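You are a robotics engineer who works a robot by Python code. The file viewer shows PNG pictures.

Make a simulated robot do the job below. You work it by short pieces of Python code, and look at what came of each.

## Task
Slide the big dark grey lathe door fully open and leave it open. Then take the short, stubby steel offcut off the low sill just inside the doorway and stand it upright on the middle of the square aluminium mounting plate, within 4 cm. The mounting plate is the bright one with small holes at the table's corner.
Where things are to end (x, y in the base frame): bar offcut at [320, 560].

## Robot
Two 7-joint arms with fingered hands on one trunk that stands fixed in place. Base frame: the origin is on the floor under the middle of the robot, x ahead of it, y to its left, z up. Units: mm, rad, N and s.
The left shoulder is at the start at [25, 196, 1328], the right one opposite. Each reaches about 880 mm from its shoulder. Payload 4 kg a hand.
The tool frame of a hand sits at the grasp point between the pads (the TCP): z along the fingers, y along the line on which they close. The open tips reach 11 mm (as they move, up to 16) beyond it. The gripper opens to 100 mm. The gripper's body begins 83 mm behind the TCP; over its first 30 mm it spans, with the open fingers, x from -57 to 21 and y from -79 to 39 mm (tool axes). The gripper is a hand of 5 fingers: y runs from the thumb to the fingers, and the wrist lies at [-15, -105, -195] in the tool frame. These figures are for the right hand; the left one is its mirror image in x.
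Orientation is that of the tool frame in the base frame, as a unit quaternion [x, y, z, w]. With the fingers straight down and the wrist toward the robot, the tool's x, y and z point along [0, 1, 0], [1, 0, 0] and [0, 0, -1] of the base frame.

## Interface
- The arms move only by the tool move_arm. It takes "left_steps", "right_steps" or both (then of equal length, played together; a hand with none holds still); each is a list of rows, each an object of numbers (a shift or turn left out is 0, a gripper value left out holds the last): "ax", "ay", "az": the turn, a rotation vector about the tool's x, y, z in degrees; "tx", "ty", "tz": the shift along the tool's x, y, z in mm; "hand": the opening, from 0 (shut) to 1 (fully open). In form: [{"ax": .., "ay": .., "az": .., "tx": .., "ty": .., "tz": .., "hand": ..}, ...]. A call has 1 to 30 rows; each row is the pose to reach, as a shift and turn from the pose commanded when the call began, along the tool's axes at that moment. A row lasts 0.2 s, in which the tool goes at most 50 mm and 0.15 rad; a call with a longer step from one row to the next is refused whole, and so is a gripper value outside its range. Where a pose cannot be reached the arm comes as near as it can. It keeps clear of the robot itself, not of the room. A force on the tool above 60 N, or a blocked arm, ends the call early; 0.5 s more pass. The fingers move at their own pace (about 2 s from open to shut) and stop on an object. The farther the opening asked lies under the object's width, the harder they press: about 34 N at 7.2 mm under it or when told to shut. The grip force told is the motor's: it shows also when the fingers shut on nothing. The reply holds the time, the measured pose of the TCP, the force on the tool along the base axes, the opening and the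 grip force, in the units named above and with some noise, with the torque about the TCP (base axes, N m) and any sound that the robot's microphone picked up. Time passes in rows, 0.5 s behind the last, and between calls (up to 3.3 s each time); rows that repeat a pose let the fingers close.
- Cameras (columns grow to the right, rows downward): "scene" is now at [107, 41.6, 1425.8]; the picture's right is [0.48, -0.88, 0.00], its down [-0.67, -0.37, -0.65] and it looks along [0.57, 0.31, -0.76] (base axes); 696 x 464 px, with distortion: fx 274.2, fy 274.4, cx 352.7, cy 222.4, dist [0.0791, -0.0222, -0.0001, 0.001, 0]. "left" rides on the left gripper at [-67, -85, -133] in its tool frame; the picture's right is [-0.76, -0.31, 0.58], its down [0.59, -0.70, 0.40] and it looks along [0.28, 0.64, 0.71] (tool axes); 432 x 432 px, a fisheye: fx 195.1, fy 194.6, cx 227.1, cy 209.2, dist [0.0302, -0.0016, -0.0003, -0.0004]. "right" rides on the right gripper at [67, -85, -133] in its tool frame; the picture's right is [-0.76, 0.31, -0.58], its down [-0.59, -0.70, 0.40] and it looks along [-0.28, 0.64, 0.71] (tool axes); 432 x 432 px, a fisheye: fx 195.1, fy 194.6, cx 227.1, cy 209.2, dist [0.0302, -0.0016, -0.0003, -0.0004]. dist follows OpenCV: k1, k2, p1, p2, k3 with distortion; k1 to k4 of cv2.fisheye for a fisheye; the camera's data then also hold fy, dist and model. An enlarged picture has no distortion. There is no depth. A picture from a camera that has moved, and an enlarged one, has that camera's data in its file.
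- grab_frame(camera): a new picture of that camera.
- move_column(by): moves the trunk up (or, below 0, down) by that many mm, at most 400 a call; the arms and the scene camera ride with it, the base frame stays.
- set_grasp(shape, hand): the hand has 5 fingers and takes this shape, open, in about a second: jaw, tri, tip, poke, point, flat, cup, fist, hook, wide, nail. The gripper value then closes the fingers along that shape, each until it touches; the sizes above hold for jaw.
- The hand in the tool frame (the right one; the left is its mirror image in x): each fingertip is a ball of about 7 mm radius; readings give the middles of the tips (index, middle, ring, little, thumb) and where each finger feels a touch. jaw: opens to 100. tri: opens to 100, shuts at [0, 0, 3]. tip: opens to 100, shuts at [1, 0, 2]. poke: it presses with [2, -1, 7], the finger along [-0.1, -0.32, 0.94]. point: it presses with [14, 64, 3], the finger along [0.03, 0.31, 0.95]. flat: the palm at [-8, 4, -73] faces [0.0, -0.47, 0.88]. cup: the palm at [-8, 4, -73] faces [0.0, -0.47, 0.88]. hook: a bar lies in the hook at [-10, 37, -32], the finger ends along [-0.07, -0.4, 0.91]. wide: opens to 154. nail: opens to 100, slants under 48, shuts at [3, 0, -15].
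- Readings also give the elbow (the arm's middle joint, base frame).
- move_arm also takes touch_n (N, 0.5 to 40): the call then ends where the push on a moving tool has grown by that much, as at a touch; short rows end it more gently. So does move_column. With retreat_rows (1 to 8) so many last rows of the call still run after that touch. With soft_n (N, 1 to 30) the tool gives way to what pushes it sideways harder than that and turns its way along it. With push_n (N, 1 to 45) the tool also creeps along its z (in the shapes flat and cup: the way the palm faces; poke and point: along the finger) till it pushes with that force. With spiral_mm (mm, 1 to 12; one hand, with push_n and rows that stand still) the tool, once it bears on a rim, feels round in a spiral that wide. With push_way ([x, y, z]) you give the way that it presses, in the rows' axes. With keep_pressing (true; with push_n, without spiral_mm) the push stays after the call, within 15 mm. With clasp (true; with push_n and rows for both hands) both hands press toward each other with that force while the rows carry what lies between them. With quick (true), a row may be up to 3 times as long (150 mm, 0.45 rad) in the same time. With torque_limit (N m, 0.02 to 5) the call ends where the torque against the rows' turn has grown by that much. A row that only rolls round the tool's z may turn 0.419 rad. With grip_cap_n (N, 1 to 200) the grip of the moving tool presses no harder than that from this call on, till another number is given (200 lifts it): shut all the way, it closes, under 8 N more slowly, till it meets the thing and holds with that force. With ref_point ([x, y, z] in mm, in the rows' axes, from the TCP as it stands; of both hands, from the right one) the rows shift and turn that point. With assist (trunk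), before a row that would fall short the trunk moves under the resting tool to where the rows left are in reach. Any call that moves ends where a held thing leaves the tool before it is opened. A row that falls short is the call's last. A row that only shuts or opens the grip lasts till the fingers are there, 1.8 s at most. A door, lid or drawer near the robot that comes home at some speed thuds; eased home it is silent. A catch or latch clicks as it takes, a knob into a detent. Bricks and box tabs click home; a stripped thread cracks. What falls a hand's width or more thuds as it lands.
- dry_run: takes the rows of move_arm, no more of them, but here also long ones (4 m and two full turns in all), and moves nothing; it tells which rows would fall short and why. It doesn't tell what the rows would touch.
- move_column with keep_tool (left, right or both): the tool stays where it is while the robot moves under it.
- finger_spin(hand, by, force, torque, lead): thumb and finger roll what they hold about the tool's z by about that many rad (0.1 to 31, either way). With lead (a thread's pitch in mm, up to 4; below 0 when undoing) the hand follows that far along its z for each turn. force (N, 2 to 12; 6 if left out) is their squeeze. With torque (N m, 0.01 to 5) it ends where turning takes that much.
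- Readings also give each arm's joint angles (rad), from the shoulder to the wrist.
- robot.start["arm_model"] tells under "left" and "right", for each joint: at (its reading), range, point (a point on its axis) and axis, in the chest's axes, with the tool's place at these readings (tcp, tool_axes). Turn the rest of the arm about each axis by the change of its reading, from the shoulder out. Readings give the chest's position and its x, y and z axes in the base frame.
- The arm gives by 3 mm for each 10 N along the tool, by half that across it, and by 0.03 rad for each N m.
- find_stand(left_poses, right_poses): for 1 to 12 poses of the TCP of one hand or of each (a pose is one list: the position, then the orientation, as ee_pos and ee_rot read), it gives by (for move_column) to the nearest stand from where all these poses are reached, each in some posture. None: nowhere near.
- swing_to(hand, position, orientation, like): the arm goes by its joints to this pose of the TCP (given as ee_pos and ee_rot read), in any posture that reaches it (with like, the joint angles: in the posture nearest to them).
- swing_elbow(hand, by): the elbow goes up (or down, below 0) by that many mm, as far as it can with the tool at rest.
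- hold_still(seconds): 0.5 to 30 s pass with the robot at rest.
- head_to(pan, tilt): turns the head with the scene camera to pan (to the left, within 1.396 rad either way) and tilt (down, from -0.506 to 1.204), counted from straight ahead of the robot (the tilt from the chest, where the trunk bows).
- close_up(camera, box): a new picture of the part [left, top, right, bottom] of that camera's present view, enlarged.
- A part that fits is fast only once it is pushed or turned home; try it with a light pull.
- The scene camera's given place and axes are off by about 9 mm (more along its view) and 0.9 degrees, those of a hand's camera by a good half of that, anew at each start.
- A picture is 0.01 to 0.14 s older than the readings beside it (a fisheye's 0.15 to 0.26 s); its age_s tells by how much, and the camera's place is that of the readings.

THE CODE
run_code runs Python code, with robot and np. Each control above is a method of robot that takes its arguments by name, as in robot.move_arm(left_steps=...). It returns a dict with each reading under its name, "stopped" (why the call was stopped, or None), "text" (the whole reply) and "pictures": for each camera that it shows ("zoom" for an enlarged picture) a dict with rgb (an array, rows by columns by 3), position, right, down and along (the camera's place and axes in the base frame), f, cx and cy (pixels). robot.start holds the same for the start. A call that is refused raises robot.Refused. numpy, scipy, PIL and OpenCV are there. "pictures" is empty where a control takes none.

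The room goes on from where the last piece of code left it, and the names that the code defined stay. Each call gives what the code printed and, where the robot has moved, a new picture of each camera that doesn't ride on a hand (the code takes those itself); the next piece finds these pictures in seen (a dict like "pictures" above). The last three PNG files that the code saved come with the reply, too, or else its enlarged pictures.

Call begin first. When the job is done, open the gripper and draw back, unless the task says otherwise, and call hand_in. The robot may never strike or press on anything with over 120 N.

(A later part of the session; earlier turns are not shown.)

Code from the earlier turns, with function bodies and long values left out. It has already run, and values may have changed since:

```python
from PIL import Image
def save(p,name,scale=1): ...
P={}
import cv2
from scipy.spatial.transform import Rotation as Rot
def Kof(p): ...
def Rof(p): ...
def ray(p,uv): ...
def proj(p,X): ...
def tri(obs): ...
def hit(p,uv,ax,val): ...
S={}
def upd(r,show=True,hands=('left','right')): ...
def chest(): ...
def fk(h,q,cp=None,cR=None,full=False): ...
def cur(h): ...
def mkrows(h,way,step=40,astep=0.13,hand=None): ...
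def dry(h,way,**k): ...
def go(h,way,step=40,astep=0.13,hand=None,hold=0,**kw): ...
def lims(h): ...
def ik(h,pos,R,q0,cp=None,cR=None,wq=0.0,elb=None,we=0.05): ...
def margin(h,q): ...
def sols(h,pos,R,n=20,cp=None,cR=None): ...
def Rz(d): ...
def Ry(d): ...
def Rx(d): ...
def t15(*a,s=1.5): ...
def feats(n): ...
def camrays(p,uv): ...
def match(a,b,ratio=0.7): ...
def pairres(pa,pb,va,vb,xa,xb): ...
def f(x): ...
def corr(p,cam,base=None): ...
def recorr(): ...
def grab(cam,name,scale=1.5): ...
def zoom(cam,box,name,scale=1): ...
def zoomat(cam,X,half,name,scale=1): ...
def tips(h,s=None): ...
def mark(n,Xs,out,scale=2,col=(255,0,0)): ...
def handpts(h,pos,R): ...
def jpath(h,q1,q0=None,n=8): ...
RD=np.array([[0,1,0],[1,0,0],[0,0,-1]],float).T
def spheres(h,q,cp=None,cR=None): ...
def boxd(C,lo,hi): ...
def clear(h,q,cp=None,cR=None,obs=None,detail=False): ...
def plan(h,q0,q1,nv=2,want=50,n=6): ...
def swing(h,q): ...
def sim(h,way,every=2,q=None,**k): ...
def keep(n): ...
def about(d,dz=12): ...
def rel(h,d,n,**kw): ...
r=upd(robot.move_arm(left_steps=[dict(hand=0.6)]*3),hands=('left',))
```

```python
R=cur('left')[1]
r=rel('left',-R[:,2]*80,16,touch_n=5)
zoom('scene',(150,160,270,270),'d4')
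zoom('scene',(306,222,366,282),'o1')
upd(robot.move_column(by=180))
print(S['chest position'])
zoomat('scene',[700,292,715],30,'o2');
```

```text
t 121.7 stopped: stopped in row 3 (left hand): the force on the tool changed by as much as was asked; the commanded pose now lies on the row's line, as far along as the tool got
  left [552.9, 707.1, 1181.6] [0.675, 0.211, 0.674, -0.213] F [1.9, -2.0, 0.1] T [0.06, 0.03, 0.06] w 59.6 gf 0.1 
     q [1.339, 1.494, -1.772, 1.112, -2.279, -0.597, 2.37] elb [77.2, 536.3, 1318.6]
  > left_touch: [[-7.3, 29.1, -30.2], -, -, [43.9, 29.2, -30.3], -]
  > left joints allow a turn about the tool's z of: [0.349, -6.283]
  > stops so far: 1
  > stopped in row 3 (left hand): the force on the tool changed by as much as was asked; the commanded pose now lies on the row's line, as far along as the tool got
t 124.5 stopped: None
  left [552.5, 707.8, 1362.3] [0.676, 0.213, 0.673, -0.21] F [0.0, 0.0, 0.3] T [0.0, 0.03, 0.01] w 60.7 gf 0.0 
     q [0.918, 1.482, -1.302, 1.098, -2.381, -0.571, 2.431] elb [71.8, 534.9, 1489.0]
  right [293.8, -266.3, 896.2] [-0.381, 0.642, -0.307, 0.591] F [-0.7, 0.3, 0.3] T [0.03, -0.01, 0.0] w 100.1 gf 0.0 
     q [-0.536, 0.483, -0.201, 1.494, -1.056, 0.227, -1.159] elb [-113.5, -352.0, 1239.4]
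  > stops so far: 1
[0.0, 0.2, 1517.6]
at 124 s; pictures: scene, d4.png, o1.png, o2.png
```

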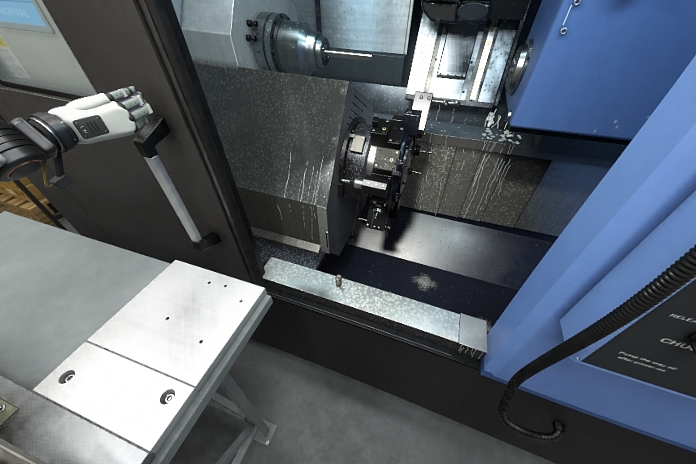

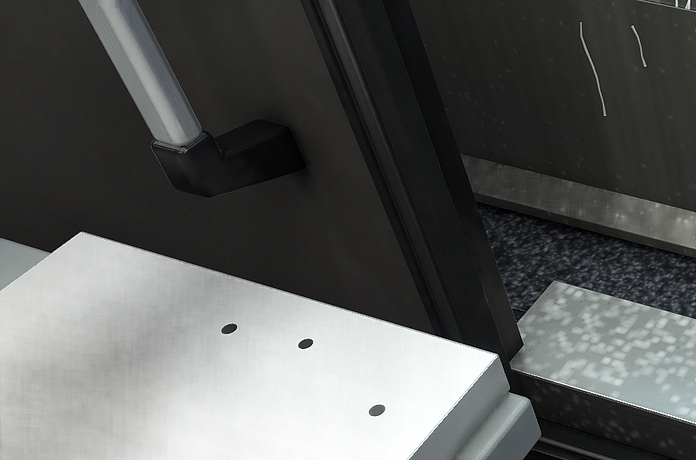

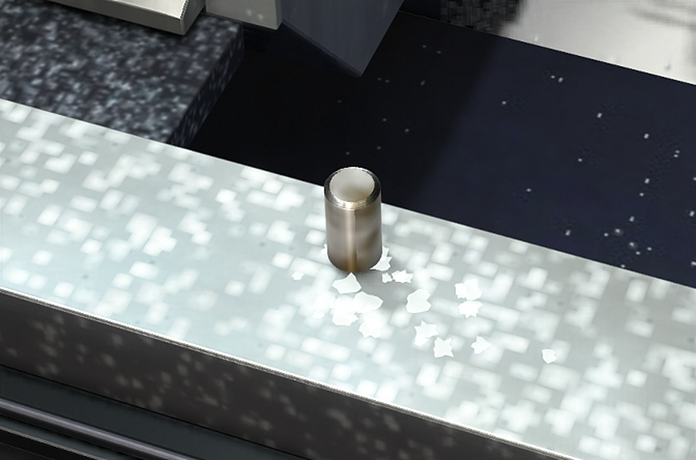

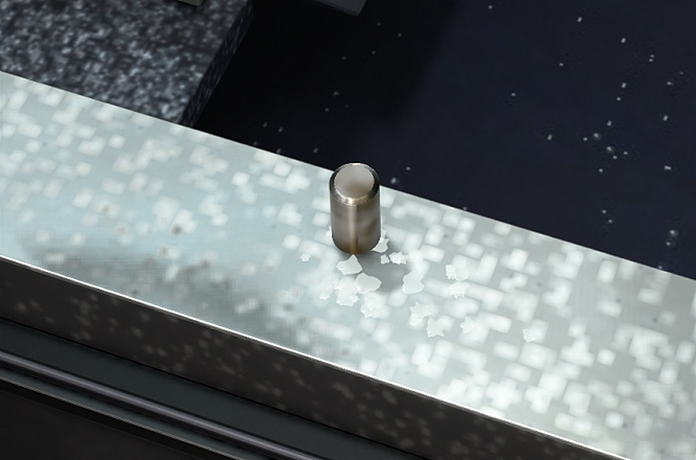

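```python
keep('s18')
r=rel('left',[0,0,30],6,touch_n=8)
if not r['stopped']:
    r=rel('left',[-100,-70,0],10,touch_n=8)
zoomat('scene',[570,640,960],50,'d5')
print('bracket corner before',hit('d4',(184,149),0,529),hit('d4',(307,167),0,600))
print('offcut top',tri([('o1',(352.5,185)),('o2',(354.5,181))]))
print('spots',tri([('o1',(419,301)),('o2',(413,282))]),tri([('o1',(347,284)),('o2',(349,264))]),tri([('o1',(443,347)),('o2',(435,327))]))
```

```text
t 126.1 stopped: None
  left [552.0, 708.0, 1392.8] [0.676, 0.213, 0.673, -0.212] F [-0.3, 0.8, 1.0] T [0.02, -0.03, -0.03] w 61.3 gf 0.0 
     q [0.967, 1.518, -1.281, 1.143, -2.473, -0.517, 2.519] elb [65.1, 535.2, 1494.5]
  > left joints allow a turn about the tool's z of: [0.175, -6.283]
  > stops so far: 1
t 131.4 stopped: None
  left [453.1, 637.9, 1392.6] [0.676, 0.214, 0.673, -0.211] F [0.5, -0.6, -0.4] T [-0.02, 0.02, 0.0] w 61.3 gf 0.1 
     q [0.944, 1.864, -1.468, 1.707, -1.868, -0.553, 1.936] elb [-34.3, 533.4, 1559.3]
  > left joints allow a turn about the tool's z of: [2.443, -2.269]
  > stops so far: 1
bracket corner before [529.    673.548 983.243] [600.    669.041 918.219]
offcut top (array([709.618, 291.716, 744.471]), [0.2, 0.2])
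spots (array([692.705, 254.782, 699.939]), [0.4, 0.4]) (array([695.023, 290.134, 694.507]), [0.3, 0.3]) (array([671.904, 235.725, 700.588]), [0.2, 0.2])
at 131 s; pictures: scene, d5.png
```

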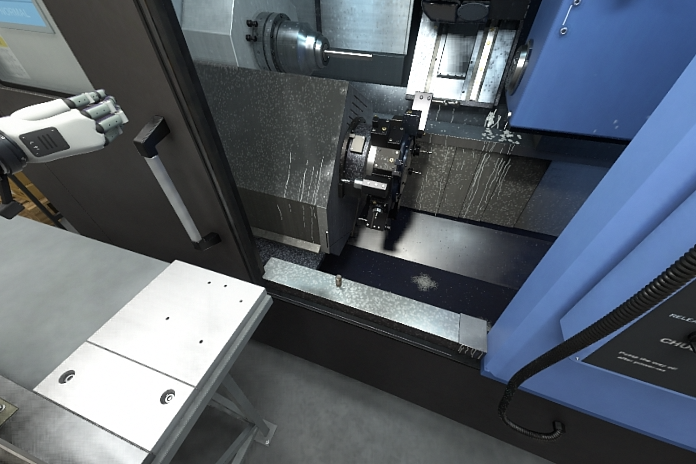

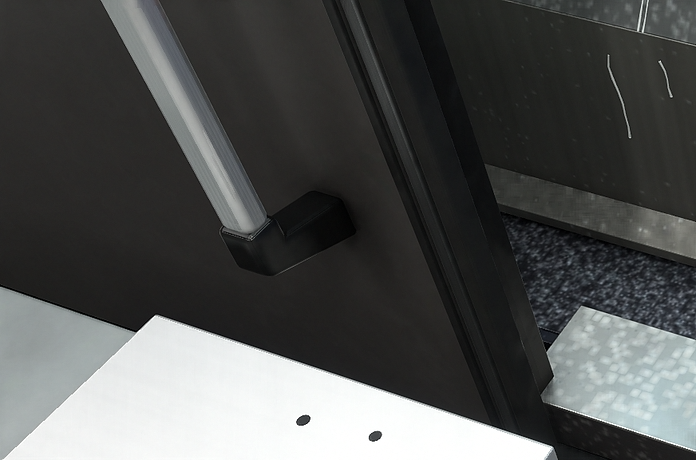

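```python
keep('s19')
print('bracket now',hit('d5',(248,237),0,529),hit('d5',(356,231),0,600))
print('tri bracket',tri([('d4',(184,149)),('d5',(248,237))]))
print('plate corners',tri([('d4',(81,233)),('d5',(156,315))]),tri([('d4',(498,354)),('d5',(554,447))]))
print('holes',tri([('d4',(229.5,328.5)),('d5',(303.5,420))]),tri([('d4',(306,343.5)),('d5',(375,436))]))
print('sill corner',tri([('d4',(555,281)),('d5',(583,306))]))
print('offcut dia',np.linalg.norm(hit('o1',(324,189),2,744)-hit('o1',(381,187),2,744)))
print('offcut bottom front',hit('o1',(355,272),2,699))
print('sill front',hit('o1',(0,291),2,699),hit('o1',(540,459),2,699),'back',hit('o1',(0,100),2,699),hit('o1',(695,287),2,699))
# point cloud of the inside
Xs=[]
for a,b in(('s17','s19'),('s17','s14'),('s16','s19')):
    ua,ub=match(a,b,0.75);va,vb=camrays(P[a],ua),camrays(P[b],ub)
    e,d,X=pairres(P[a],P[b],va,vb,np.zeros(6),np.zeros(6));k=(np.abs(e)*274<0.8)&(X[:,0]>620)&(X[:,0]<1400)
    Xs.append(X[k])
Xs=np.vstack(Xs)
im=cv2.resize(np.asarray(P['s17']['rgb']),None,fx=3,fy=3,interpolation=cv2.INTER_CUBIC);used=[]
for X,u in zip(Xs,proj(P['s17'],Xs)*3):
    if any(abs(u[0]-v[0])<95 and abs(u[1]-v[1])<22 for v in used):continue
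    used.append(u);cv2.circle(im,(int(u[0]),int(u[1])),3,(255,0,0),-1);cv2.putText(im,'%d,%d,%d'%tuple(X),(int(u[0])+4,int(u[1])),0,0.42,(255,255,0),1,cv2.LINE_AA)
Image.fromarray(im[:1100,450:1750]).save('m1.png')
```

```text
bracket now [529.    677.274 979.869] [600.    669.147 918.668]
tri bracket (array([526.624, 671.61 , 984.953]), [1.0, 1.0])
plate corners (array([470.799, 715.297, 948.59 ]), [0.3, 0.3]) (array([468.907, 408.814, 953.026]), [0.2, 0.2])
holes (array([434.755, 564.341, 951.413]), [0.0, 0.0]) (array([440.136, 515.92 , 951.151]), [0.1, 0.1])
sill corner (array([742.559, 611.756, 698.287]), [0.4, 0.4])
offcut dia 24.906005723084206
offcut bottom front [699.39  287.559 699.   ]
sill front [635.569 431.45  699.   ] [632.144 178.23  699.   ] back [741.333 489.672 699.   ] [743.028 141.722 699.   ]
at 131 s; pictures: m1.png
```

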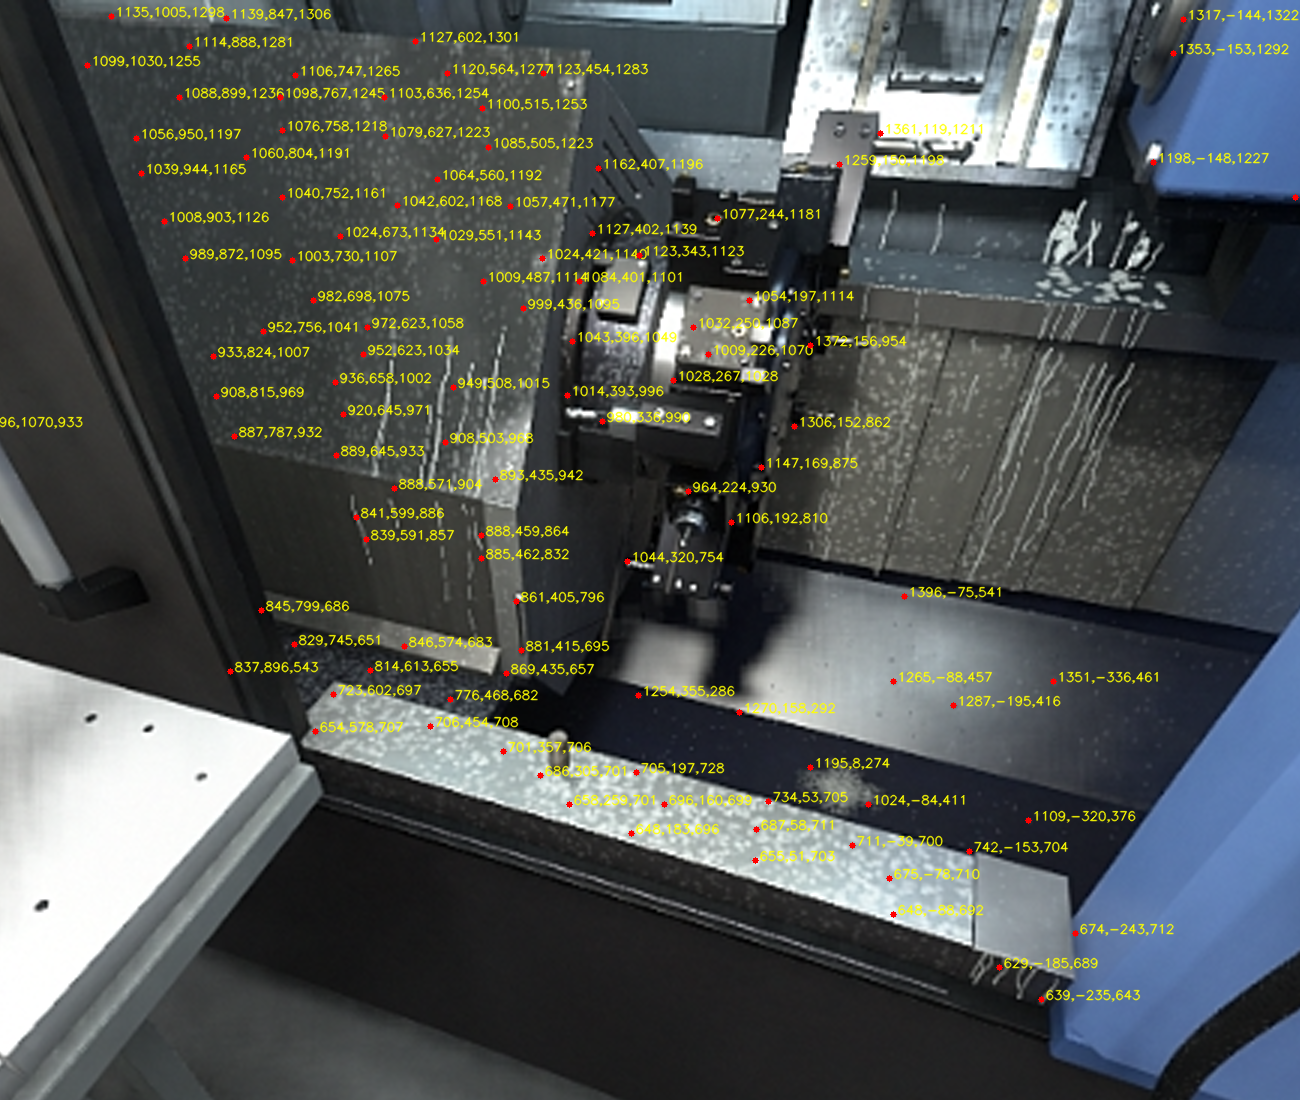

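```python
def Q(R): return [float(v) for v in Rot.from_matrix(R).as_quat()]
for yaw in(0,15,30):
    R=Rz(yaw)@RD
    r=robot.find_stand(left_poses=[[710,292,720]+Q(R),[710,292,830]+Q(R)]);print(yaw,r['text'])
OBS={'door':([598,570,0],[660,1500,2200]),'frame':([590,-900,0],[760,-220,2200]),'handle':([525,665,915],[600,700,1345]),'panel':([450,-900,1000],[600,-240,1900]),'shelf':([370,-900,800],[600,-560,1150]),'cable':([440,-360,450],[600,-230,1050]),
     'sill':([598,-300,0],[745,700,700]),'turretbox':([835,390,600],[1300,1200,1300]),'turret':([930,100,650],[1300,400,1300]),
     'table':([-50,390,0],[490,1500,955]),'conv':([-700,345,0],[70,470,1020]),'conv2':([-700,470,0],[90,720,1130]),'conv3':([-700,720,0],[90,1400,1650])}
for cz,cx,pit in((1150,28,0.09),(1080,45,0.14)):
    cp=np.array([cx,0,cz]);cR=Rot.from_euler('y',pit).as_matrix()
    for yaw in(0,20):
        s=sols('left',[710,292,722],Rz(yaw)@RD,14,cp,cR);print(cz,yaw)
        for a,b,c in s[:5]:
            d=clear('left',b,cp,cR,detail=True);print('   %.2f'%a,b.round(2),c.round(),[(k,d[k]) for k in sorted(d,key=d.get)[:3]])
upd(robot.head_to(pan=-1.39,tilt=1.1),False);grab('right','r1',2);
```

```text
0 by: -600.0
15 by: -600.0
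30 by: -600.0
1150 0
   0.93 [ 1.17  0.63 -1.36  0.96  0.99 -0.68  0.51] [ 310.  375. 1016.] [('table', -21), ('sill', 5), ('turretbox', 74)]
   0.74 [ 0.82  0.34 -0.28  0.96  0.42 -0.99  0.03] [287. 302. 924.] [('sill', 5), ('table', 26), ('turretbox', 74)]
   0.73 [ 0.81  0.33 -0.26  0.96  0.41 -0.99  0.02] [287. 299. 923.] [('sill', 5), ('table', 29), ('turretbox', 74)]
   0.72 [ 0.81  0.31 -0.23  0.96  0.39 -1.    0.  ] [287. 296. 921.] [('sill', 5), ('table', 32), ('turretbox', 74)]
   0.42 [ 0.83  0.02  0.38  0.96 -0.02 -1.06 -0.37] [301. 213. 915.] [('sill', 5), ('table', 68), ('turretbox', 74)]
1150 20
   0.96 [ 1.17  0.59 -1.36  1.    0.7  -0.88  1.03] [ 317.  362. 1012.] [('table', -6), ('sill', 5), ('turretbox', 81)]
   0.94 [ 1.02  0.54 -1.01  1.    0.53 -0.96  0.88] [304. 350. 978.] [('table', -16), ('sill', 5), ('turretbox', 81)]
   0.84 [ 0.89  0.44 -0.66  1.    0.34 -1.03  0.7 ] [294. 325. 945.] [('table', 3), ('sill', 5), ('turretbox', 81)]
   0.82 [ 0.87  0.41 -0.6   1.    0.3  -1.04  0.67] [292. 319. 939.] [('sill', 5), ('table', 9), ('turretbox', 81)]
   0.65 [ 1.42  0.58 -1.92  1.   -2.19  0.71 -1.89] [ 340.  359. 1068.] [('sill', 5), ('table', 28), ('turretbox', 81)]
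1080 0
   1.06 [ 1.38  0.78 -1.5   1.23  1.02 -0.78  0.66] [316. 416. 995.] [('table', -39), ('sill', 5), ('turretbox', 74)]
   0.98 [ 1.03  0.66 -0.82  1.23  0.75 -1.03  0.4 ] [298. 390. 914.] [('table', -62), ('sill', 5), ('turretbox', 74)]
   0.90 [ 0.94  0.58 -0.6   1.23  0.64 -1.1   0.3 ] [294. 370. 889.] [('table', -42), ('sill', 5), ('turretbox', 74)]
   0.89 [ 0.92  0.56 -0.56  1.23  0.62 -1.12  0.28] [294. 365. 884.] [('table', -37), ('sill', 5), ('turretbox', 74)]
   0.80 [ 0.85  0.41 -0.27  1.23  0.44 -1.21  0.11] [293. 325. 854.] [('table', 3), ('sill', 5), ('turretbox', 74)]
1080 20
   0.99 [ 1.35  0.73 -1.44  1.26  0.77 -1.02  1.1 ] [324. 402. 983.] [('table', -37), ('sill', 5), ('turretbox', 81)]
   0.88 [ 1.15  0.68 -1.08  1.26  0.62 -1.13  0.95] [312. 391. 939.] [('table', -63), ('sill', 5), ('turretbox', 81)]
   0.87 [ 1.13  0.67 -1.05  1.26  0.6  -1.14  0.94] [311. 389. 935.] [('table', -61), ('sill', 5), ('turretbox', 81)]
   0.51 [ 0.82  0.1   0.08  1.26 -0.11 -1.31  0.23] [302. 234. 831.] [('sill', 5), ('turretbox', 81), ('table', 82)]
   0.49 [ 1.7   0.68 -2.08  1.26 -2.13  0.78 -1.8 ] [ 349.  390. 1061.] [('sill', 5), ('table', 16), ('turretbox', 81)]
at 133 s; pictures: scene, r1.png
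```

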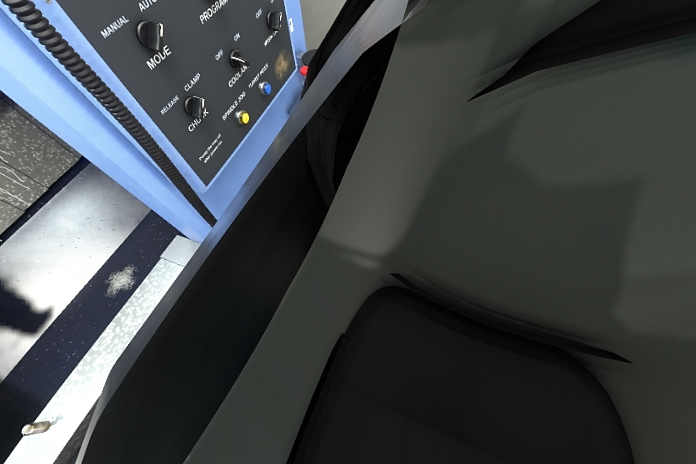

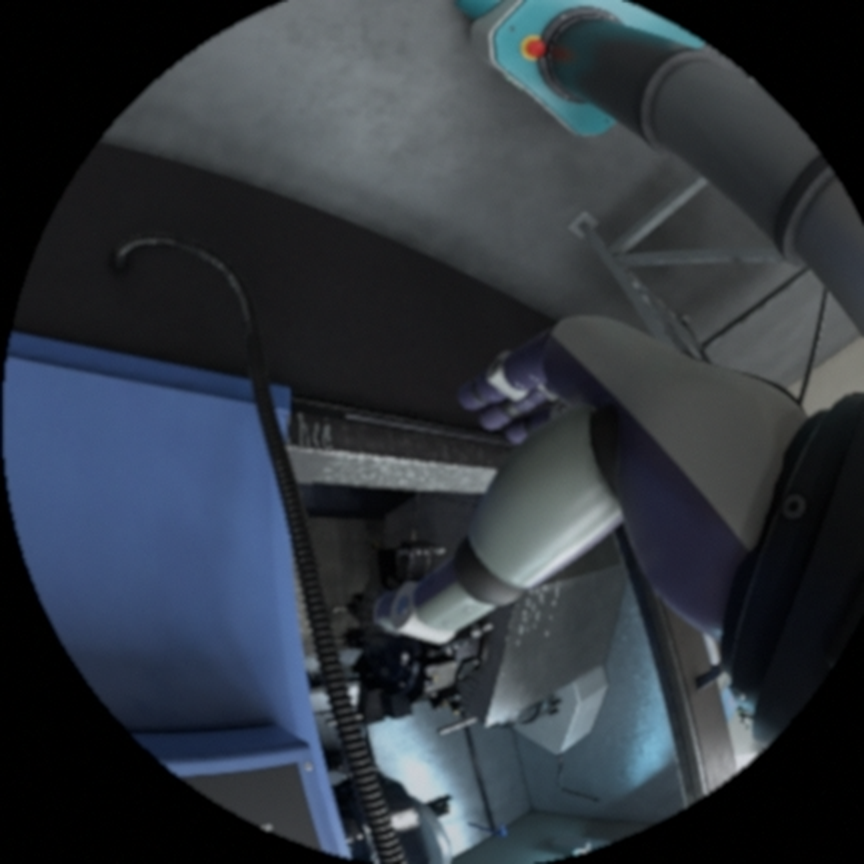

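```python
upd(robot.head_to(pan=0.35,tilt=0.75),False)
qa,e=ik('left',np.array([560,230,1120.]),RD,[0.4,0.08,0.2,1.5,0,-1.3,-0.3]);print(qa,e,fk('left',qa,full=True)[2][3],clear('left',qa,detail=True))
way=[([500,450,1330],Rz(15)@RD),([540,230,1150],RD)]
sim('left',way);dry('left',way)
W=plan('left',S['left_joint angles'],qa,nv=1,want=80);print(W)
```

```text
[ 0.342 -0.055  0.194  1.696  0.007 -1.387 -0.202] 1.1803363610494164e-06 [ 162.643  183.293 1204.689] {'door': 280, 'frame': 365, 'handle': 375, 'panel': 368, 'shelf': 695, 'cable': 407, 'sill': 406, 'turretbox': 234, 'turret': 300, 'table': 214, 'conv': 200, 'conv2': 243, 'conv3': 473, 'self': 3}
0 [ 456.  625. 1388.] e 0.000 m 0.70 [ 1.    1.87 -1.48  1.79 -1.65 -0.44  1.81] elb [ -40.  533. 1559.] [('handle', 85), ('door', 93)]
2 [ 463.  600. 1380.] e 0.000 m 0.59 [ 1.01  1.86 -1.41  1.92 -0.91 -0.34  1.29] elb [ -37.  533. 1560.] [('door', 82), ('handle', 94)]
4 [ 469.  575. 1372.] e 0.000 m 0.51 [ 0.75  1.85 -1.13  2.   -0.27 -0.43  0.95] elb [ -18.  533. 1577.] [('door', 74), ('handle', 103)]
6 [ 475.  550. 1363.] e 0.000 m 0.47 [ 0.57  1.82 -0.88  2.04  0.2  -0.55  0.77] elb [   2.  534. 1581.] [('door', 64), ('handle', 120)]
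8 [ 481.  525. 1355.] e 0.000 m 0.48 [ 0.49  1.75 -0.68  2.03  0.56 -0.7   0.64] elb [  21.  537. 1566.] [('door', 58), ('handle', 120)]
10 [ 488.  500. 1347.] e 0.000 m 0.52 [ 0.49  1.61 -0.55  1.99  0.81 -0.91  0.57] elb [  43.  540. 1530.] [('door', 57), ('conv3', 118)]
12 [ 494.  475. 1338.] e 0.000 m 0.58 [ 0.55  1.46 -0.48  1.93  0.95 -1.12  0.59] elb [  70.  536. 1489.] [('door', 61), ('conv3', 122)]
14 [ 500.  450. 1330.] e 0.000 m 0.66 [ 0.63  1.34 -0.46  1.85  1.04 -1.28  0.66] elb [  96.  527. 1459.] [('door', 70), ('conv3', 131)]
16 [ 510.  395. 1285.] e 0.000 m 0.60 [ 0.61  1.22 -0.52  1.91  0.92 -1.27  0.72] elb [ 116.  514. 1425.] [('door', 114), ('conv3', 146)]
18 [ 520.  340. 1240.] e 0.000 m 0.59 [ 0.6   1.09 -0.6   1.92  0.79 -1.26  0.75] elb [ 138.  493. 1389.] [('door', 167), ('conv3', 170)]
20 [ 530.  285. 1195.] e 0.000 m 0.62 [ 0.59  0.95 -0.68  1.9   0.66 -1.25  0.76] elb [ 159.  465. 1354.] [('conv2', 172), ('conv3', 202)]
22 [ 540.  230. 1150.] e 0.000 m 0.69 [ 0.59  0.81 -0.77  1.82  0.55 -1.21  0.76] elb [ 178.  431. 1322.] [('conv2', 152), ('table', 236)]
every row is in reach
left fingertips at the last pose, as now bent (base frame): [[577.0, 225.0, 1146.0], [577.0, 242.0, 1146.0], [578.0, 259.0, 1150.0], [578.0, 274.0, 1164.0], [502.0, 231.0, 1147.0]]
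[ 0.94  1.86 -1.47  1.71 -1.87 -0.55  1.94] [ 452.  638. 1392.] elb [ -35.  533. 1562.] handle 79
[ 0.88  1.69 -1.21  1.89 -1.61 -0.73  1.58] [ 527.  489. 1502.] elb [  18.  540. 1534.] door 80
[ 0.82  1.51 -0.94  2.08 -1.34 -0.9   1.23] [ 524.  391. 1606.] elb [  65.  537. 1500.] conv3 121
[ 0.76  1.33 -0.68  2.26 -1.08 -1.07  0.88] [ 483.  352. 1678.] elb [ 105.  525. 1462.] conv3 133
[ 0.62  0.87 -0.39  2.07 -0.72 -1.18  0.52] [ 565.  414. 1570.] elb [ 176.  451. 1347.] door 138
[ 0.48  0.41 -0.1   1.88 -0.36 -1.28  0.16] [ 606.  394. 1348.] elb [ 193.  330. 1251.] door 128
[ 0.34 -0.05  0.19  1.7   0.01 -1.39 -0.2 ] [ 560.  230. 1120.] elb [ 163.  183. 1205.] self 3
[[ 0.944  1.864 -1.468  1.707 -1.869 -0.553  1.937]
 [ 0.758  1.332 -0.68   2.259 -1.081 -1.069  0.88 ]
 [ 0.342 -0.055  0.194  1.696  0.007 -1.387 -0.202]]
at 135 s; pictures: scene
```

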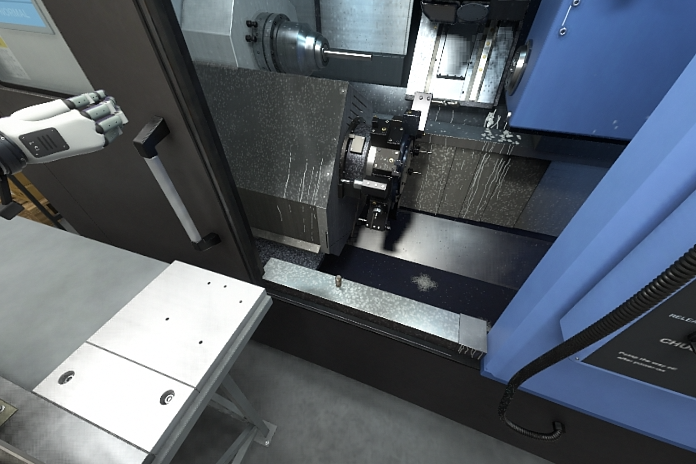

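```python
r=go('left',[([490,450,1330],Rz(15)@RD),([570,250,1170],RD)])
if not r['stopped']:
    upd(robot.swing_elbow(hand='left',by=-110),hands=('left',))
    print(clear('left',S['left_joint angles'],detail=True))
```

```text
t 140.4 stopped: None
  left [567.2, 251.8, 1170.8] [0.707, 0.708, 0.002, -0.001] F [0.4, -0.6, -0.2] T [-0.02, 0.0, 0.04] w 61.3 gf 0.2 
     q [0.632, 0.785, -0.691, 1.74, 0.6, -1.23, 0.641] elb [188.7, 425.0, 1324.5]
  > left joints allow a turn about the tool's z of: [2.269, -2.793]
  > stops so far: 1
t 142.1 stopped: None
  left [566.9, 251.9, 1170.6] [0.707, 0.707, 0.0, 0.0] F [-0.4, -0.2, 0.1] T [-0.04, 0.0, -0.01] w 61.3 gf 0.1 
     q [0.403, 0.152, 0.065, 1.74, 0.164, -1.504, -0.037] elb [184.5, 250.2, 1216.6]
  > stops so far: 1
{'door': 258, 'frame': 384, 'handle': 353, 'panel': 390, 'shelf': 726, 'cable': 452, 'sill': 458, 'turretbox': 218, 'turret': 293, 'table': 236, 'conv': 184, 'conv2': 191, 'conv3': 416, 'self': 70}
at 142 s; pictures: scene
```

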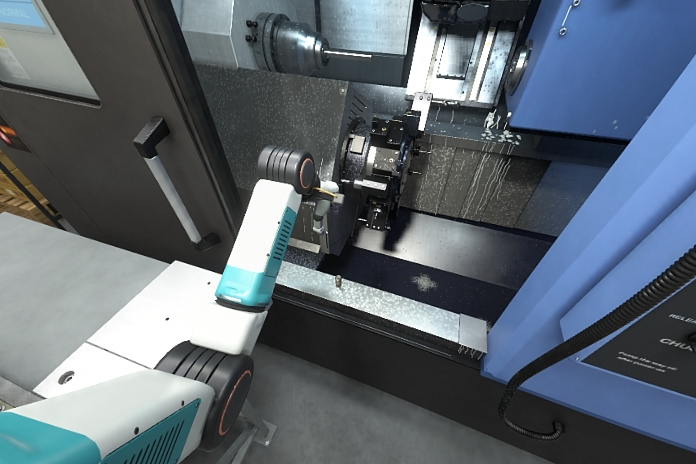

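```python
upd(robot.set_grasp(shape='tri',hand='left'),hands=('left',));print(S['left_fingertips'])
def rep():
    d=clear('left',S['left_joint angles'],detail=True);e=clear('right',S['right_joint angles'],detail=True)
    print('  chest',S['chest position'],S['chest axes'][0],'L',[(k,d[k]) for k in sorted(d,key=d.get)[:3]],'R',[(k,e[k]) for k in sorted(e,key=e.get)[:2]]);return d
for by in(-100,-100):
    r=upd(robot.move_column(by=by));d=rep()
    if r['stopped'] or S['left_elbow'][1]>275: break
```

```text
t 143.0 stopped: None
  left [568.0, 251.4, 1171.0] [0.707, 0.707, 0.0, 0.0] F [0.5, 0.2, 0.4] T [-0.03, -0.02, 0.01] w 99.6 gf 0.1 
     q [0.403, 0.154, 0.061, 1.742, 0.164, -1.504, -0.035] elb [184.5, 250.2, 1216.6]
  > stops so far: 1
[[-8.7, 55.0, 0.3], [9.0, 57.5, 3.4], [23.9, -14.3, -34.9], [35.7, -12.6, -41.7], [-0.4, -58.1, 3.2]]
t 144.8 stopped: None
  left [569.9, 250.5, 1072.7] [0.707, 0.707, 0.001, 0.0] F [-0.6, 1.0, -0.1] T [0.01, 0.03, 0.0] w 99.6 gf 0.1 
     q [0.41, 0.241, -0.023, 1.735, 0.229, -1.484, 0.059] elb [181.6, 276.9, 1121.0]
  right [292.9, -267.7, 796.2] [-0.381, 0.642, -0.307, 0.591] F [-0.4, 0.4, 0.5] T [0.03, 0.02, 0.0] w 100.1 gf 0.0 
     q [-0.531, 0.496, -0.215, 1.494, -1.012, 0.215, -1.192] elb [-106.6, -353.2, 1141.2]
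  > stops so far: 1
  chest [1.0, -0.5, 1417.7] [1.0, -0.0001, -0.004] L [('self', 95), ('conv', 104), ('table', 141)] R [('self', 101), ('cable', 122)]
at 145 s; pictures: scene
```

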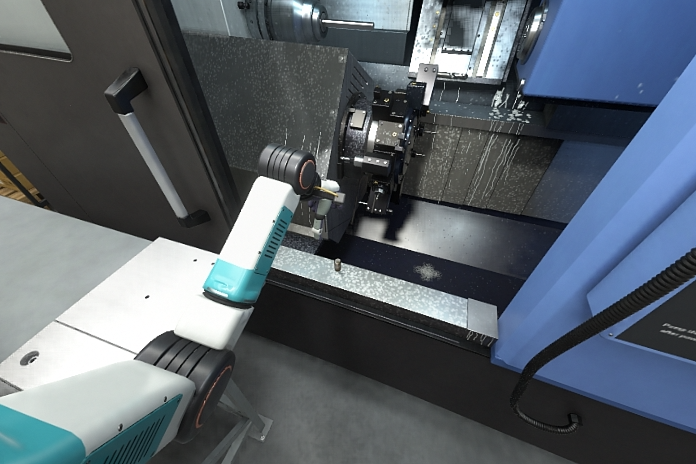

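```python
r=go('left',[([575,190,1073],RD)])
upd(robot.swing_elbow(hand='left',by=-30),hands=('left',));rep()
for by in(-100,-80):
    if S['left_elbow'][1]>255: break
    r=upd(robot.move_column(by=by));d=rep()
    if r['stopped']: break
```

```text
t 145.7 stopped: None
  left [575.7, 190.2, 1071.2] [0.707, 0.707, 0.001, -0.001] F [0.1, -0.2, -0.7] T [-0.01, -0.01, -0.01] w 99.6 gf 0.1 
     q [0.436, 0.197, -0.159, 1.737, 0.155, -1.492, 0.187] elb [191.5, 258.6, 1123.5]
  > left joints allow a turn about the tool's z of: [2.443, -2.618]
  > stops so far: 1
t 146.6 stopped: None
  left [575.8, 191.2, 1070.9] [0.707, 0.707, 0.0, 0.0] F [0.9, -0.5, -0.1] T [0.0, 0.02, -0.03] w 99.6 gf 0.0 
     q [0.428, 0.124, -0.086, 1.737, 0.101, -1.503, 0.105] elb [190.2, 238.0, 1121.5]
  > left hand out of reach, approached as far as the arm can: row 1
  > stops so far: 1
  chest [1.1, -0.0, 1417.9] [1.0, -0.0001, -0.0041] L [('self', 62), ('conv', 128), ('table', 164)] R [('self', 101), ('cable', 122)]
t 148.4 stopped: None
  left [575.2, 190.6, 970.2] [0.707, 0.707, 0.001, 0.0] F [0.7, 0.4, -0.3] T [0.0, 0.0, -0.06] w 99.6 gf 0.0 
     q [0.433, 0.15, -0.112, 1.752, 0.119, -1.504, 0.136] elb [188.8, 245.5, 1019.3]
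  right [295.2, -268.3, 696.8] [-0.381, 0.641, -0.306, 0.591] F [-0.3, 1.0, -0.2] T [-0.01, -0.01, -0.01] w 100.1 gf 0.1 
     q [-0.529, 0.487, -0.202, 1.496, -1.014, 0.225, -1.201] elb [-107.7, -350.8, 1037.7]
  > stops so far: 1
  chest [4.7, -0.5, 1318.7] [0.9998, -0.0001, -0.0174] L [('self', 69), ('conv', 95), ('table', 98)] R [('self', 104), ('cable', 123)]
t 149.9 stopped: None
  left [575.9, 191.1, 890.3] [0.707, 0.707, 0.001, 0.0] F [-0.2, -0.1, 0.4] T [0.01, 0.06, 0.02] w 99.6 gf 0.0 
     q [0.445, 0.185, -0.14, 1.784, 0.145, -1.513, 0.173] elb [192.0, 254.1, 938.0]
  right [294.3, -266.9, 616.1] [-0.381, 0.642, -0.307, 0.591] F [-0.2, 0.0, 0.1] T [0.05, 0.0, -0.01] w 100.1 gf 0.0 
     q [-0.527, 0.483, -0.192, 1.51, -1.004, 0.227, -1.22] elb [-106.2, -351.1, 965.6]
  > stops so far: 1
  chest [13.5, -0.3, 1238.5] [0.9991, -0.0001, -0.0424] L [('conv', 69), ('table', 73), ('self', 80)] R [('self', 108), ('cable', 122)]
at 150 s; pictures: scene
```

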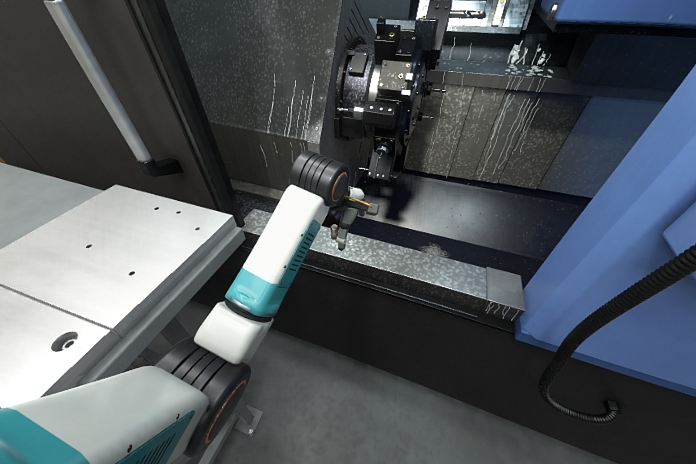

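```python
way=[([680,220,940],RD)]
sim('left',way)
r=go('left',way);rep()
if not r['stopped'] and S['left_elbow'][1]<260:
    r=upd(robot.move_column(by=-110));d=rep()
way=[([710,290,810],RD),([710,292,722],RD)]
sim('left',way,every=1);dry('left',way)
grab('left','l4',2);
```

```text
0 [611. 201. 907.] e 0.000 m 0.51 [ 0.55  0.19 -0.13  1.65  0.17 -1.49  0.14] elb [224. 256. 958.] [('table', 72), ('conv', 82)]
2 [680. 220. 940.] e 0.000 m 0.58 [ 0.78  0.19 -0.13  1.35  0.2  -1.43  0.08] elb [ 283.  255. 1009.] [('table', 83), ('conv', 117)]
t 151.0 stopped: None
  left [678.7, 220.7, 939.2] [0.708, 0.706, -0.001, -0.001] F [-0.4, -0.3, -0.2] T [0.04, 0.01, 0.03] w 99.6 gf 0.1 
     q [0.785, 0.225, -0.178, 1.36, 0.243, -1.426, 0.122] elb [283.4, 268.6, 1009.7]
  > left joints allow a turn about the tool's z of: [1.222, -1.745]
  > stops so far: 1
  chest [12.5, -0.5, 1238.7] [0.9991, -0.0001, -0.0422] L [('table', 73), ('conv', 112), ('self', 144)] R [('self', 108), ('cable', 122)]
0 [687. 238. 907.] e 0.000 m 0.64 [ 0.77  0.24 -0.17  1.26  0.26 -1.32  0.08] elb [ 278.  271. 1009.] [('table', 68), ('conv', 108)]
1 [694. 255. 875.] e 0.000 m 0.65 [ 0.77  0.25 -0.16  1.15  0.28 -1.21  0.04] elb [ 277.  275. 1009.] [('table', 65), ('conv', 107)]
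2 [702. 273. 842.] e 0.000 m 0.65 [ 0.79  0.25 -0.15  1.01  0.3  -1.09 -0.01] elb [ 280.  277. 1013.] [('table', 64), ('turretbox', 92)]
3 [710. 290. 810.] e 0.000 m 0.65 [ 0.82  0.25 -0.15  0.84  0.33 -0.96 -0.08] elb [ 288.  277. 1023.] [('table', 53), ('turretbox', 75)]
4 [710. 291. 781.] e 0.000 m 0.64 [ 0.84  0.24 -0.15  0.72  0.34 -0.86 -0.11] elb [ 292.  272. 1026.] [('table', 48), ('sill', 64)]
5 [710. 291. 751.] e 0.000 m 0.51 [ 0.88  0.22 -0.15  0.54  0.36 -0.74 -0.16] elb [ 302.  265. 1036.] [('sill', 34), ('table', 47)]
6 [710. 292. 722.] e 0.011 m 0.09 [ 1.04  0.19 -0.35  0.13  0.63 -0.49 -0.3 ] elb [ 333.  250. 1079.] [('sill', 6), ('table', 51)]
every row is in reach
left fingertips at the last pose, as now bent (base frame): [[765.0, 281.0, 723.0], [767.0, 299.0, 719.0], [693.0, 314.0, 764.0], [694.0, 323.0, 772.0], [652.0, 290.0, 720.0]]
at 151 s; pictures: scene, l4.png
```

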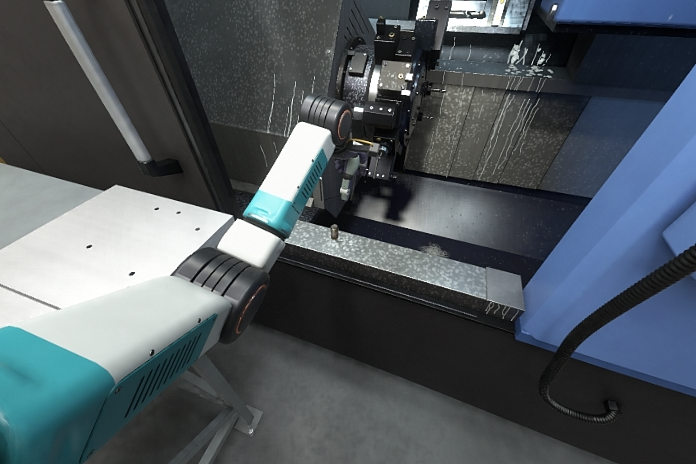

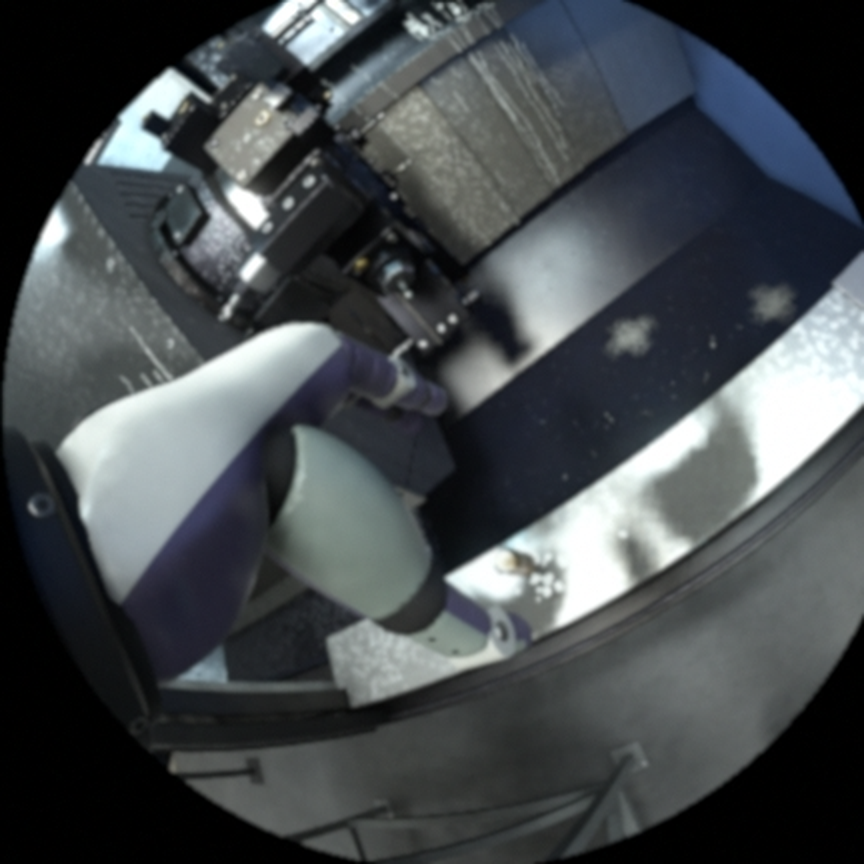

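```python
upd(robot.swing_elbow(hand='left',by=-20),hands=('left',));rep()
r=upd(robot.move_column(by=-70));d=rep()
way=[([710,290,800],RD)]
sim('left',way+[([710,292,722],RD)],every=1)
```

```text
t 151.8 stopped: None
  left [678.0, 221.3, 939.2] [0.707, 0.707, 0.0, 0.0] F [0.7, -0.6, -0.1] T [0.01, -0.01, -0.03] w 99.6 gf 0.0 
     q [0.773, 0.155, -0.082, 1.367, 0.162, -1.442, 0.049] elb [281.7, 247.5, 1003.0]
  > stops so far: 1
  chest [12.4, 0.4, 1238.2] [0.9991, -0.0001, -0.0426] L [('table', 90), ('conv', 119), ('self', 131)] R [('self', 109), ('cable', 122)]
t 153.2 stopped: None
  left [680.2, 218.5, 871.0] [0.707, 0.707, -0.003, -0.001] F [0.6, 0.7, -0.2] T [-0.01, -0.01, 0.01] w 99.6 gf 0.1 
     q [0.794, 0.176, -0.108, 1.408, 0.185, -1.468, 0.079] elb [286.6, 253.1, 931.0]
  right [294.0, -267.5, 546.3] [-0.381, 0.642, -0.307, 0.591] F [-0.4, 0.7, -0.1] T [0.0, -0.01, 0.0] w 100.1 gf 0.1 
     q [-0.524, 0.466, -0.164, 1.522, -1.007, 0.243, -1.239] elb [-109.1, -347.4, 890.6]
  > stops so far: 1
  chest [22.7, -0.7, 1167.1] [0.997, -0.0001, -0.0777] L [('table', 76), ('conv', 110), ('self', 138)] R [('self', 115), ('cable', 124)]
0 [690. 242. 847.] e 0.000 m 0.60 [ 0.8   0.2  -0.09  1.31  0.21 -1.38  0.03] elb [287. 261. 933.] [('table', 67), ('conv', 106)]
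1 [700. 266. 824.] e 0.000 m 0.63 [ 0.81  0.22 -0.07  1.2   0.24 -1.28 -0.02] elb [288. 270. 936.] [('table', 58), ('turretbox', 98)]
2 [710. 290. 800.] e 0.000 m 0.65 [ 0.83  0.24 -0.06  1.08  0.27 -1.18 -0.07] elb [292. 277. 943.] [('table', 44), ('turretbox', 75)]
3 [710. 291. 761.] e 0.000 m 0.64 [ 0.81  0.23 -0.06  0.98  0.27 -1.08 -0.09] elb [289. 273. 938.] [('table', 43), ('sill', 44)]
4 [710. 292. 722.] e 0.000 m 0.62 [ 0.81  0.22 -0.06  0.86  0.28 -0.96 -0.12] elb [289. 269. 937.] [('sill', 5), ('table', 44)]
at 153 s; pictures: scene
```

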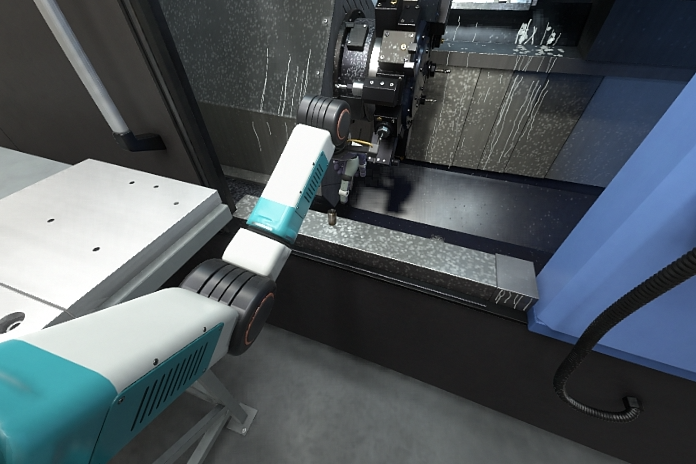

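```python
zoomat('scene',[710,292,725],30,'o3')
RG=Rz(12)@RD
r=go('left',[([708,288,800],RG)],step=20,hand=0.75,touch_n=8);rep()
zoomat('scene',[710,292,760],45,'o4');grab('left','l5',2);
```

```text
t 157.9 stopped: None
  left [707.2, 289.2, 797.6] [0.63, 0.776, 0.0, 0.0] F [0.5, -0.4, 0.5] T [-0.04, -0.02, -0.01] w 71.9 gf 0.0 
     q [0.805, 0.241, -0.119, 1.131, 0.134, -1.21, 0.216] elb [289.2, 271.9, 938.6]
  > left joints allow a turn about the tool's z of: [1.047, -1.222]
  > stops so far: 1
  chest [23.3, -1.2, 1167.3] [0.997, -0.0001, -0.0775] L [('table', 55), ('turretbox', 81), ('sill', 82)] R [('self', 115), ('cable', 123)]
at 158 s; pictures: scene, o3.png, o4.png, l5.png
```

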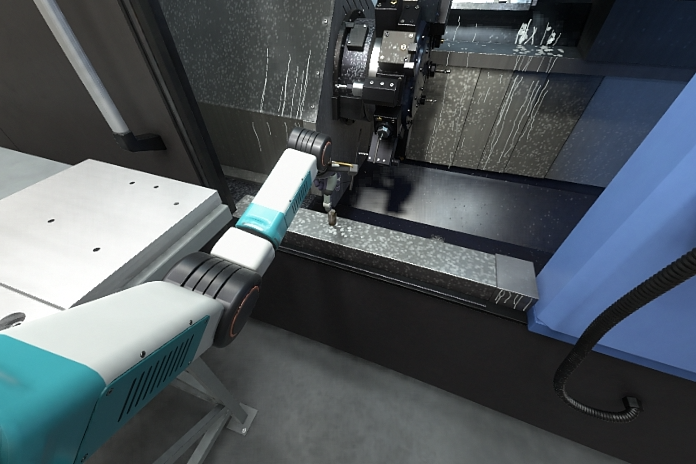

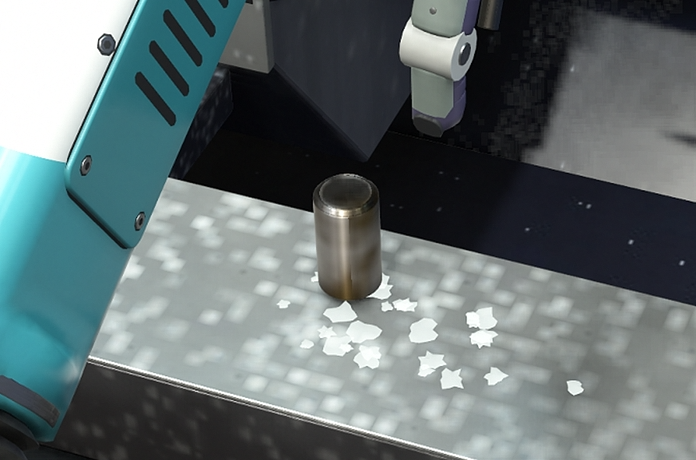

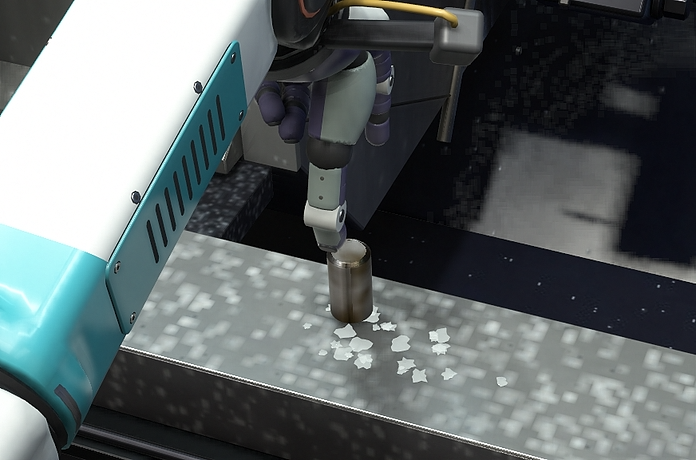

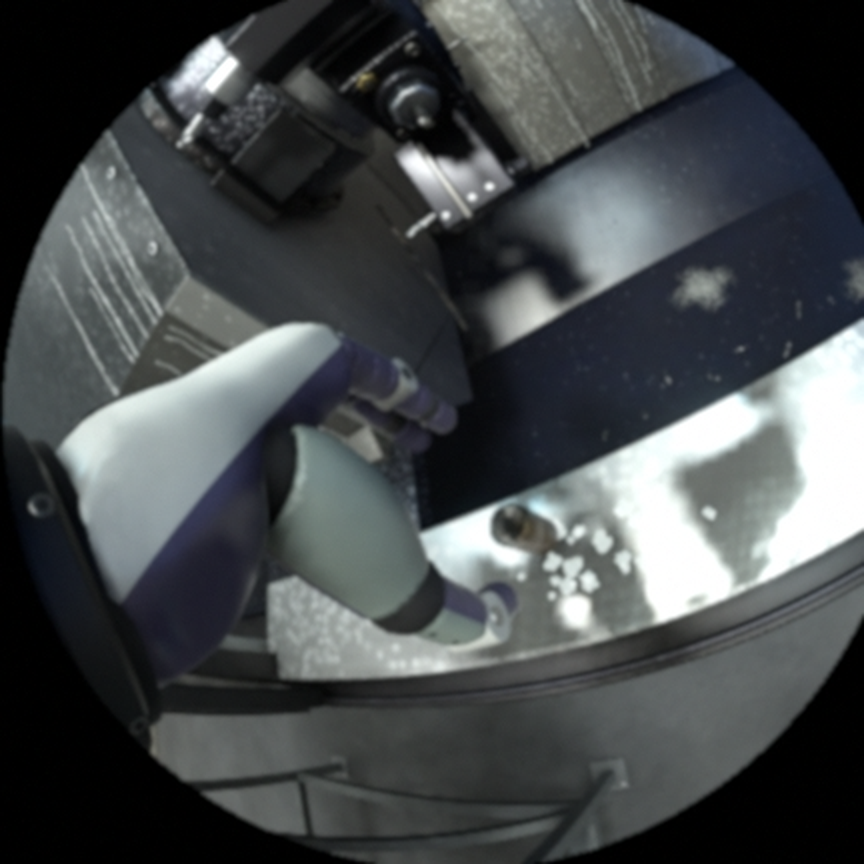

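```python
print(tri([('o1',(352.5,185)),('o2',(354.5,181)),('o3',(346,191))]))
print('spots',tri([('o1',(419,301)),('o2',(413,282)),('o3',(423.5,330))]),tri([('o1',(443,347)),('o2',(435,327)),('o3',(451,379))]))
print('rod',hit('o3',(489,27),0,1000),hit('o4',(445,139),0,1000))
zoom('left',(215,195,325,325),'lz')
Xo=tri([('o1',(352.5,185)),('o2',(354.5,181)),('o3',(346,191))])[0]
def circ(c,r=12.5): return [np.array(c)+[r*np.cos(a),r*np.sin(a),0] for a in np.linspace(0,6.28,12,endpoint=False)]
mark('lz',np.vstack([tips('left'),circ(Xo),circ([Xo[0],Xo[1],699])]),'m1.png',1.5)
mark('o4',np.vstack([tips('left'),circ(Xo),circ([Xo[0],Xo[1],699])]),'m2.png',1.5)
print(S['left_fingertips'])
```

```text
(array([709.058, 291.509, 745.218]), [0.3, 0.2, 0.1])
spots (array([693.074, 254.964, 699.363]), [0.4, 0.3, 0.1]) (array([673.634, 236.442, 697.849]), [0.4, 0.2, 0.2])
rod [1000.     338.071  612.563] [1000.     337.429  614.106]
[[-8.2, 45.3, 3.0], [9.0, 44.8, 4.5], [23.6, -17.0, -41.1], [33.0, -16.0, -48.7], [-0.9, -46.1, 3.1]]
at 158 s; pictures: lz.png, m1.png, m2.png
```

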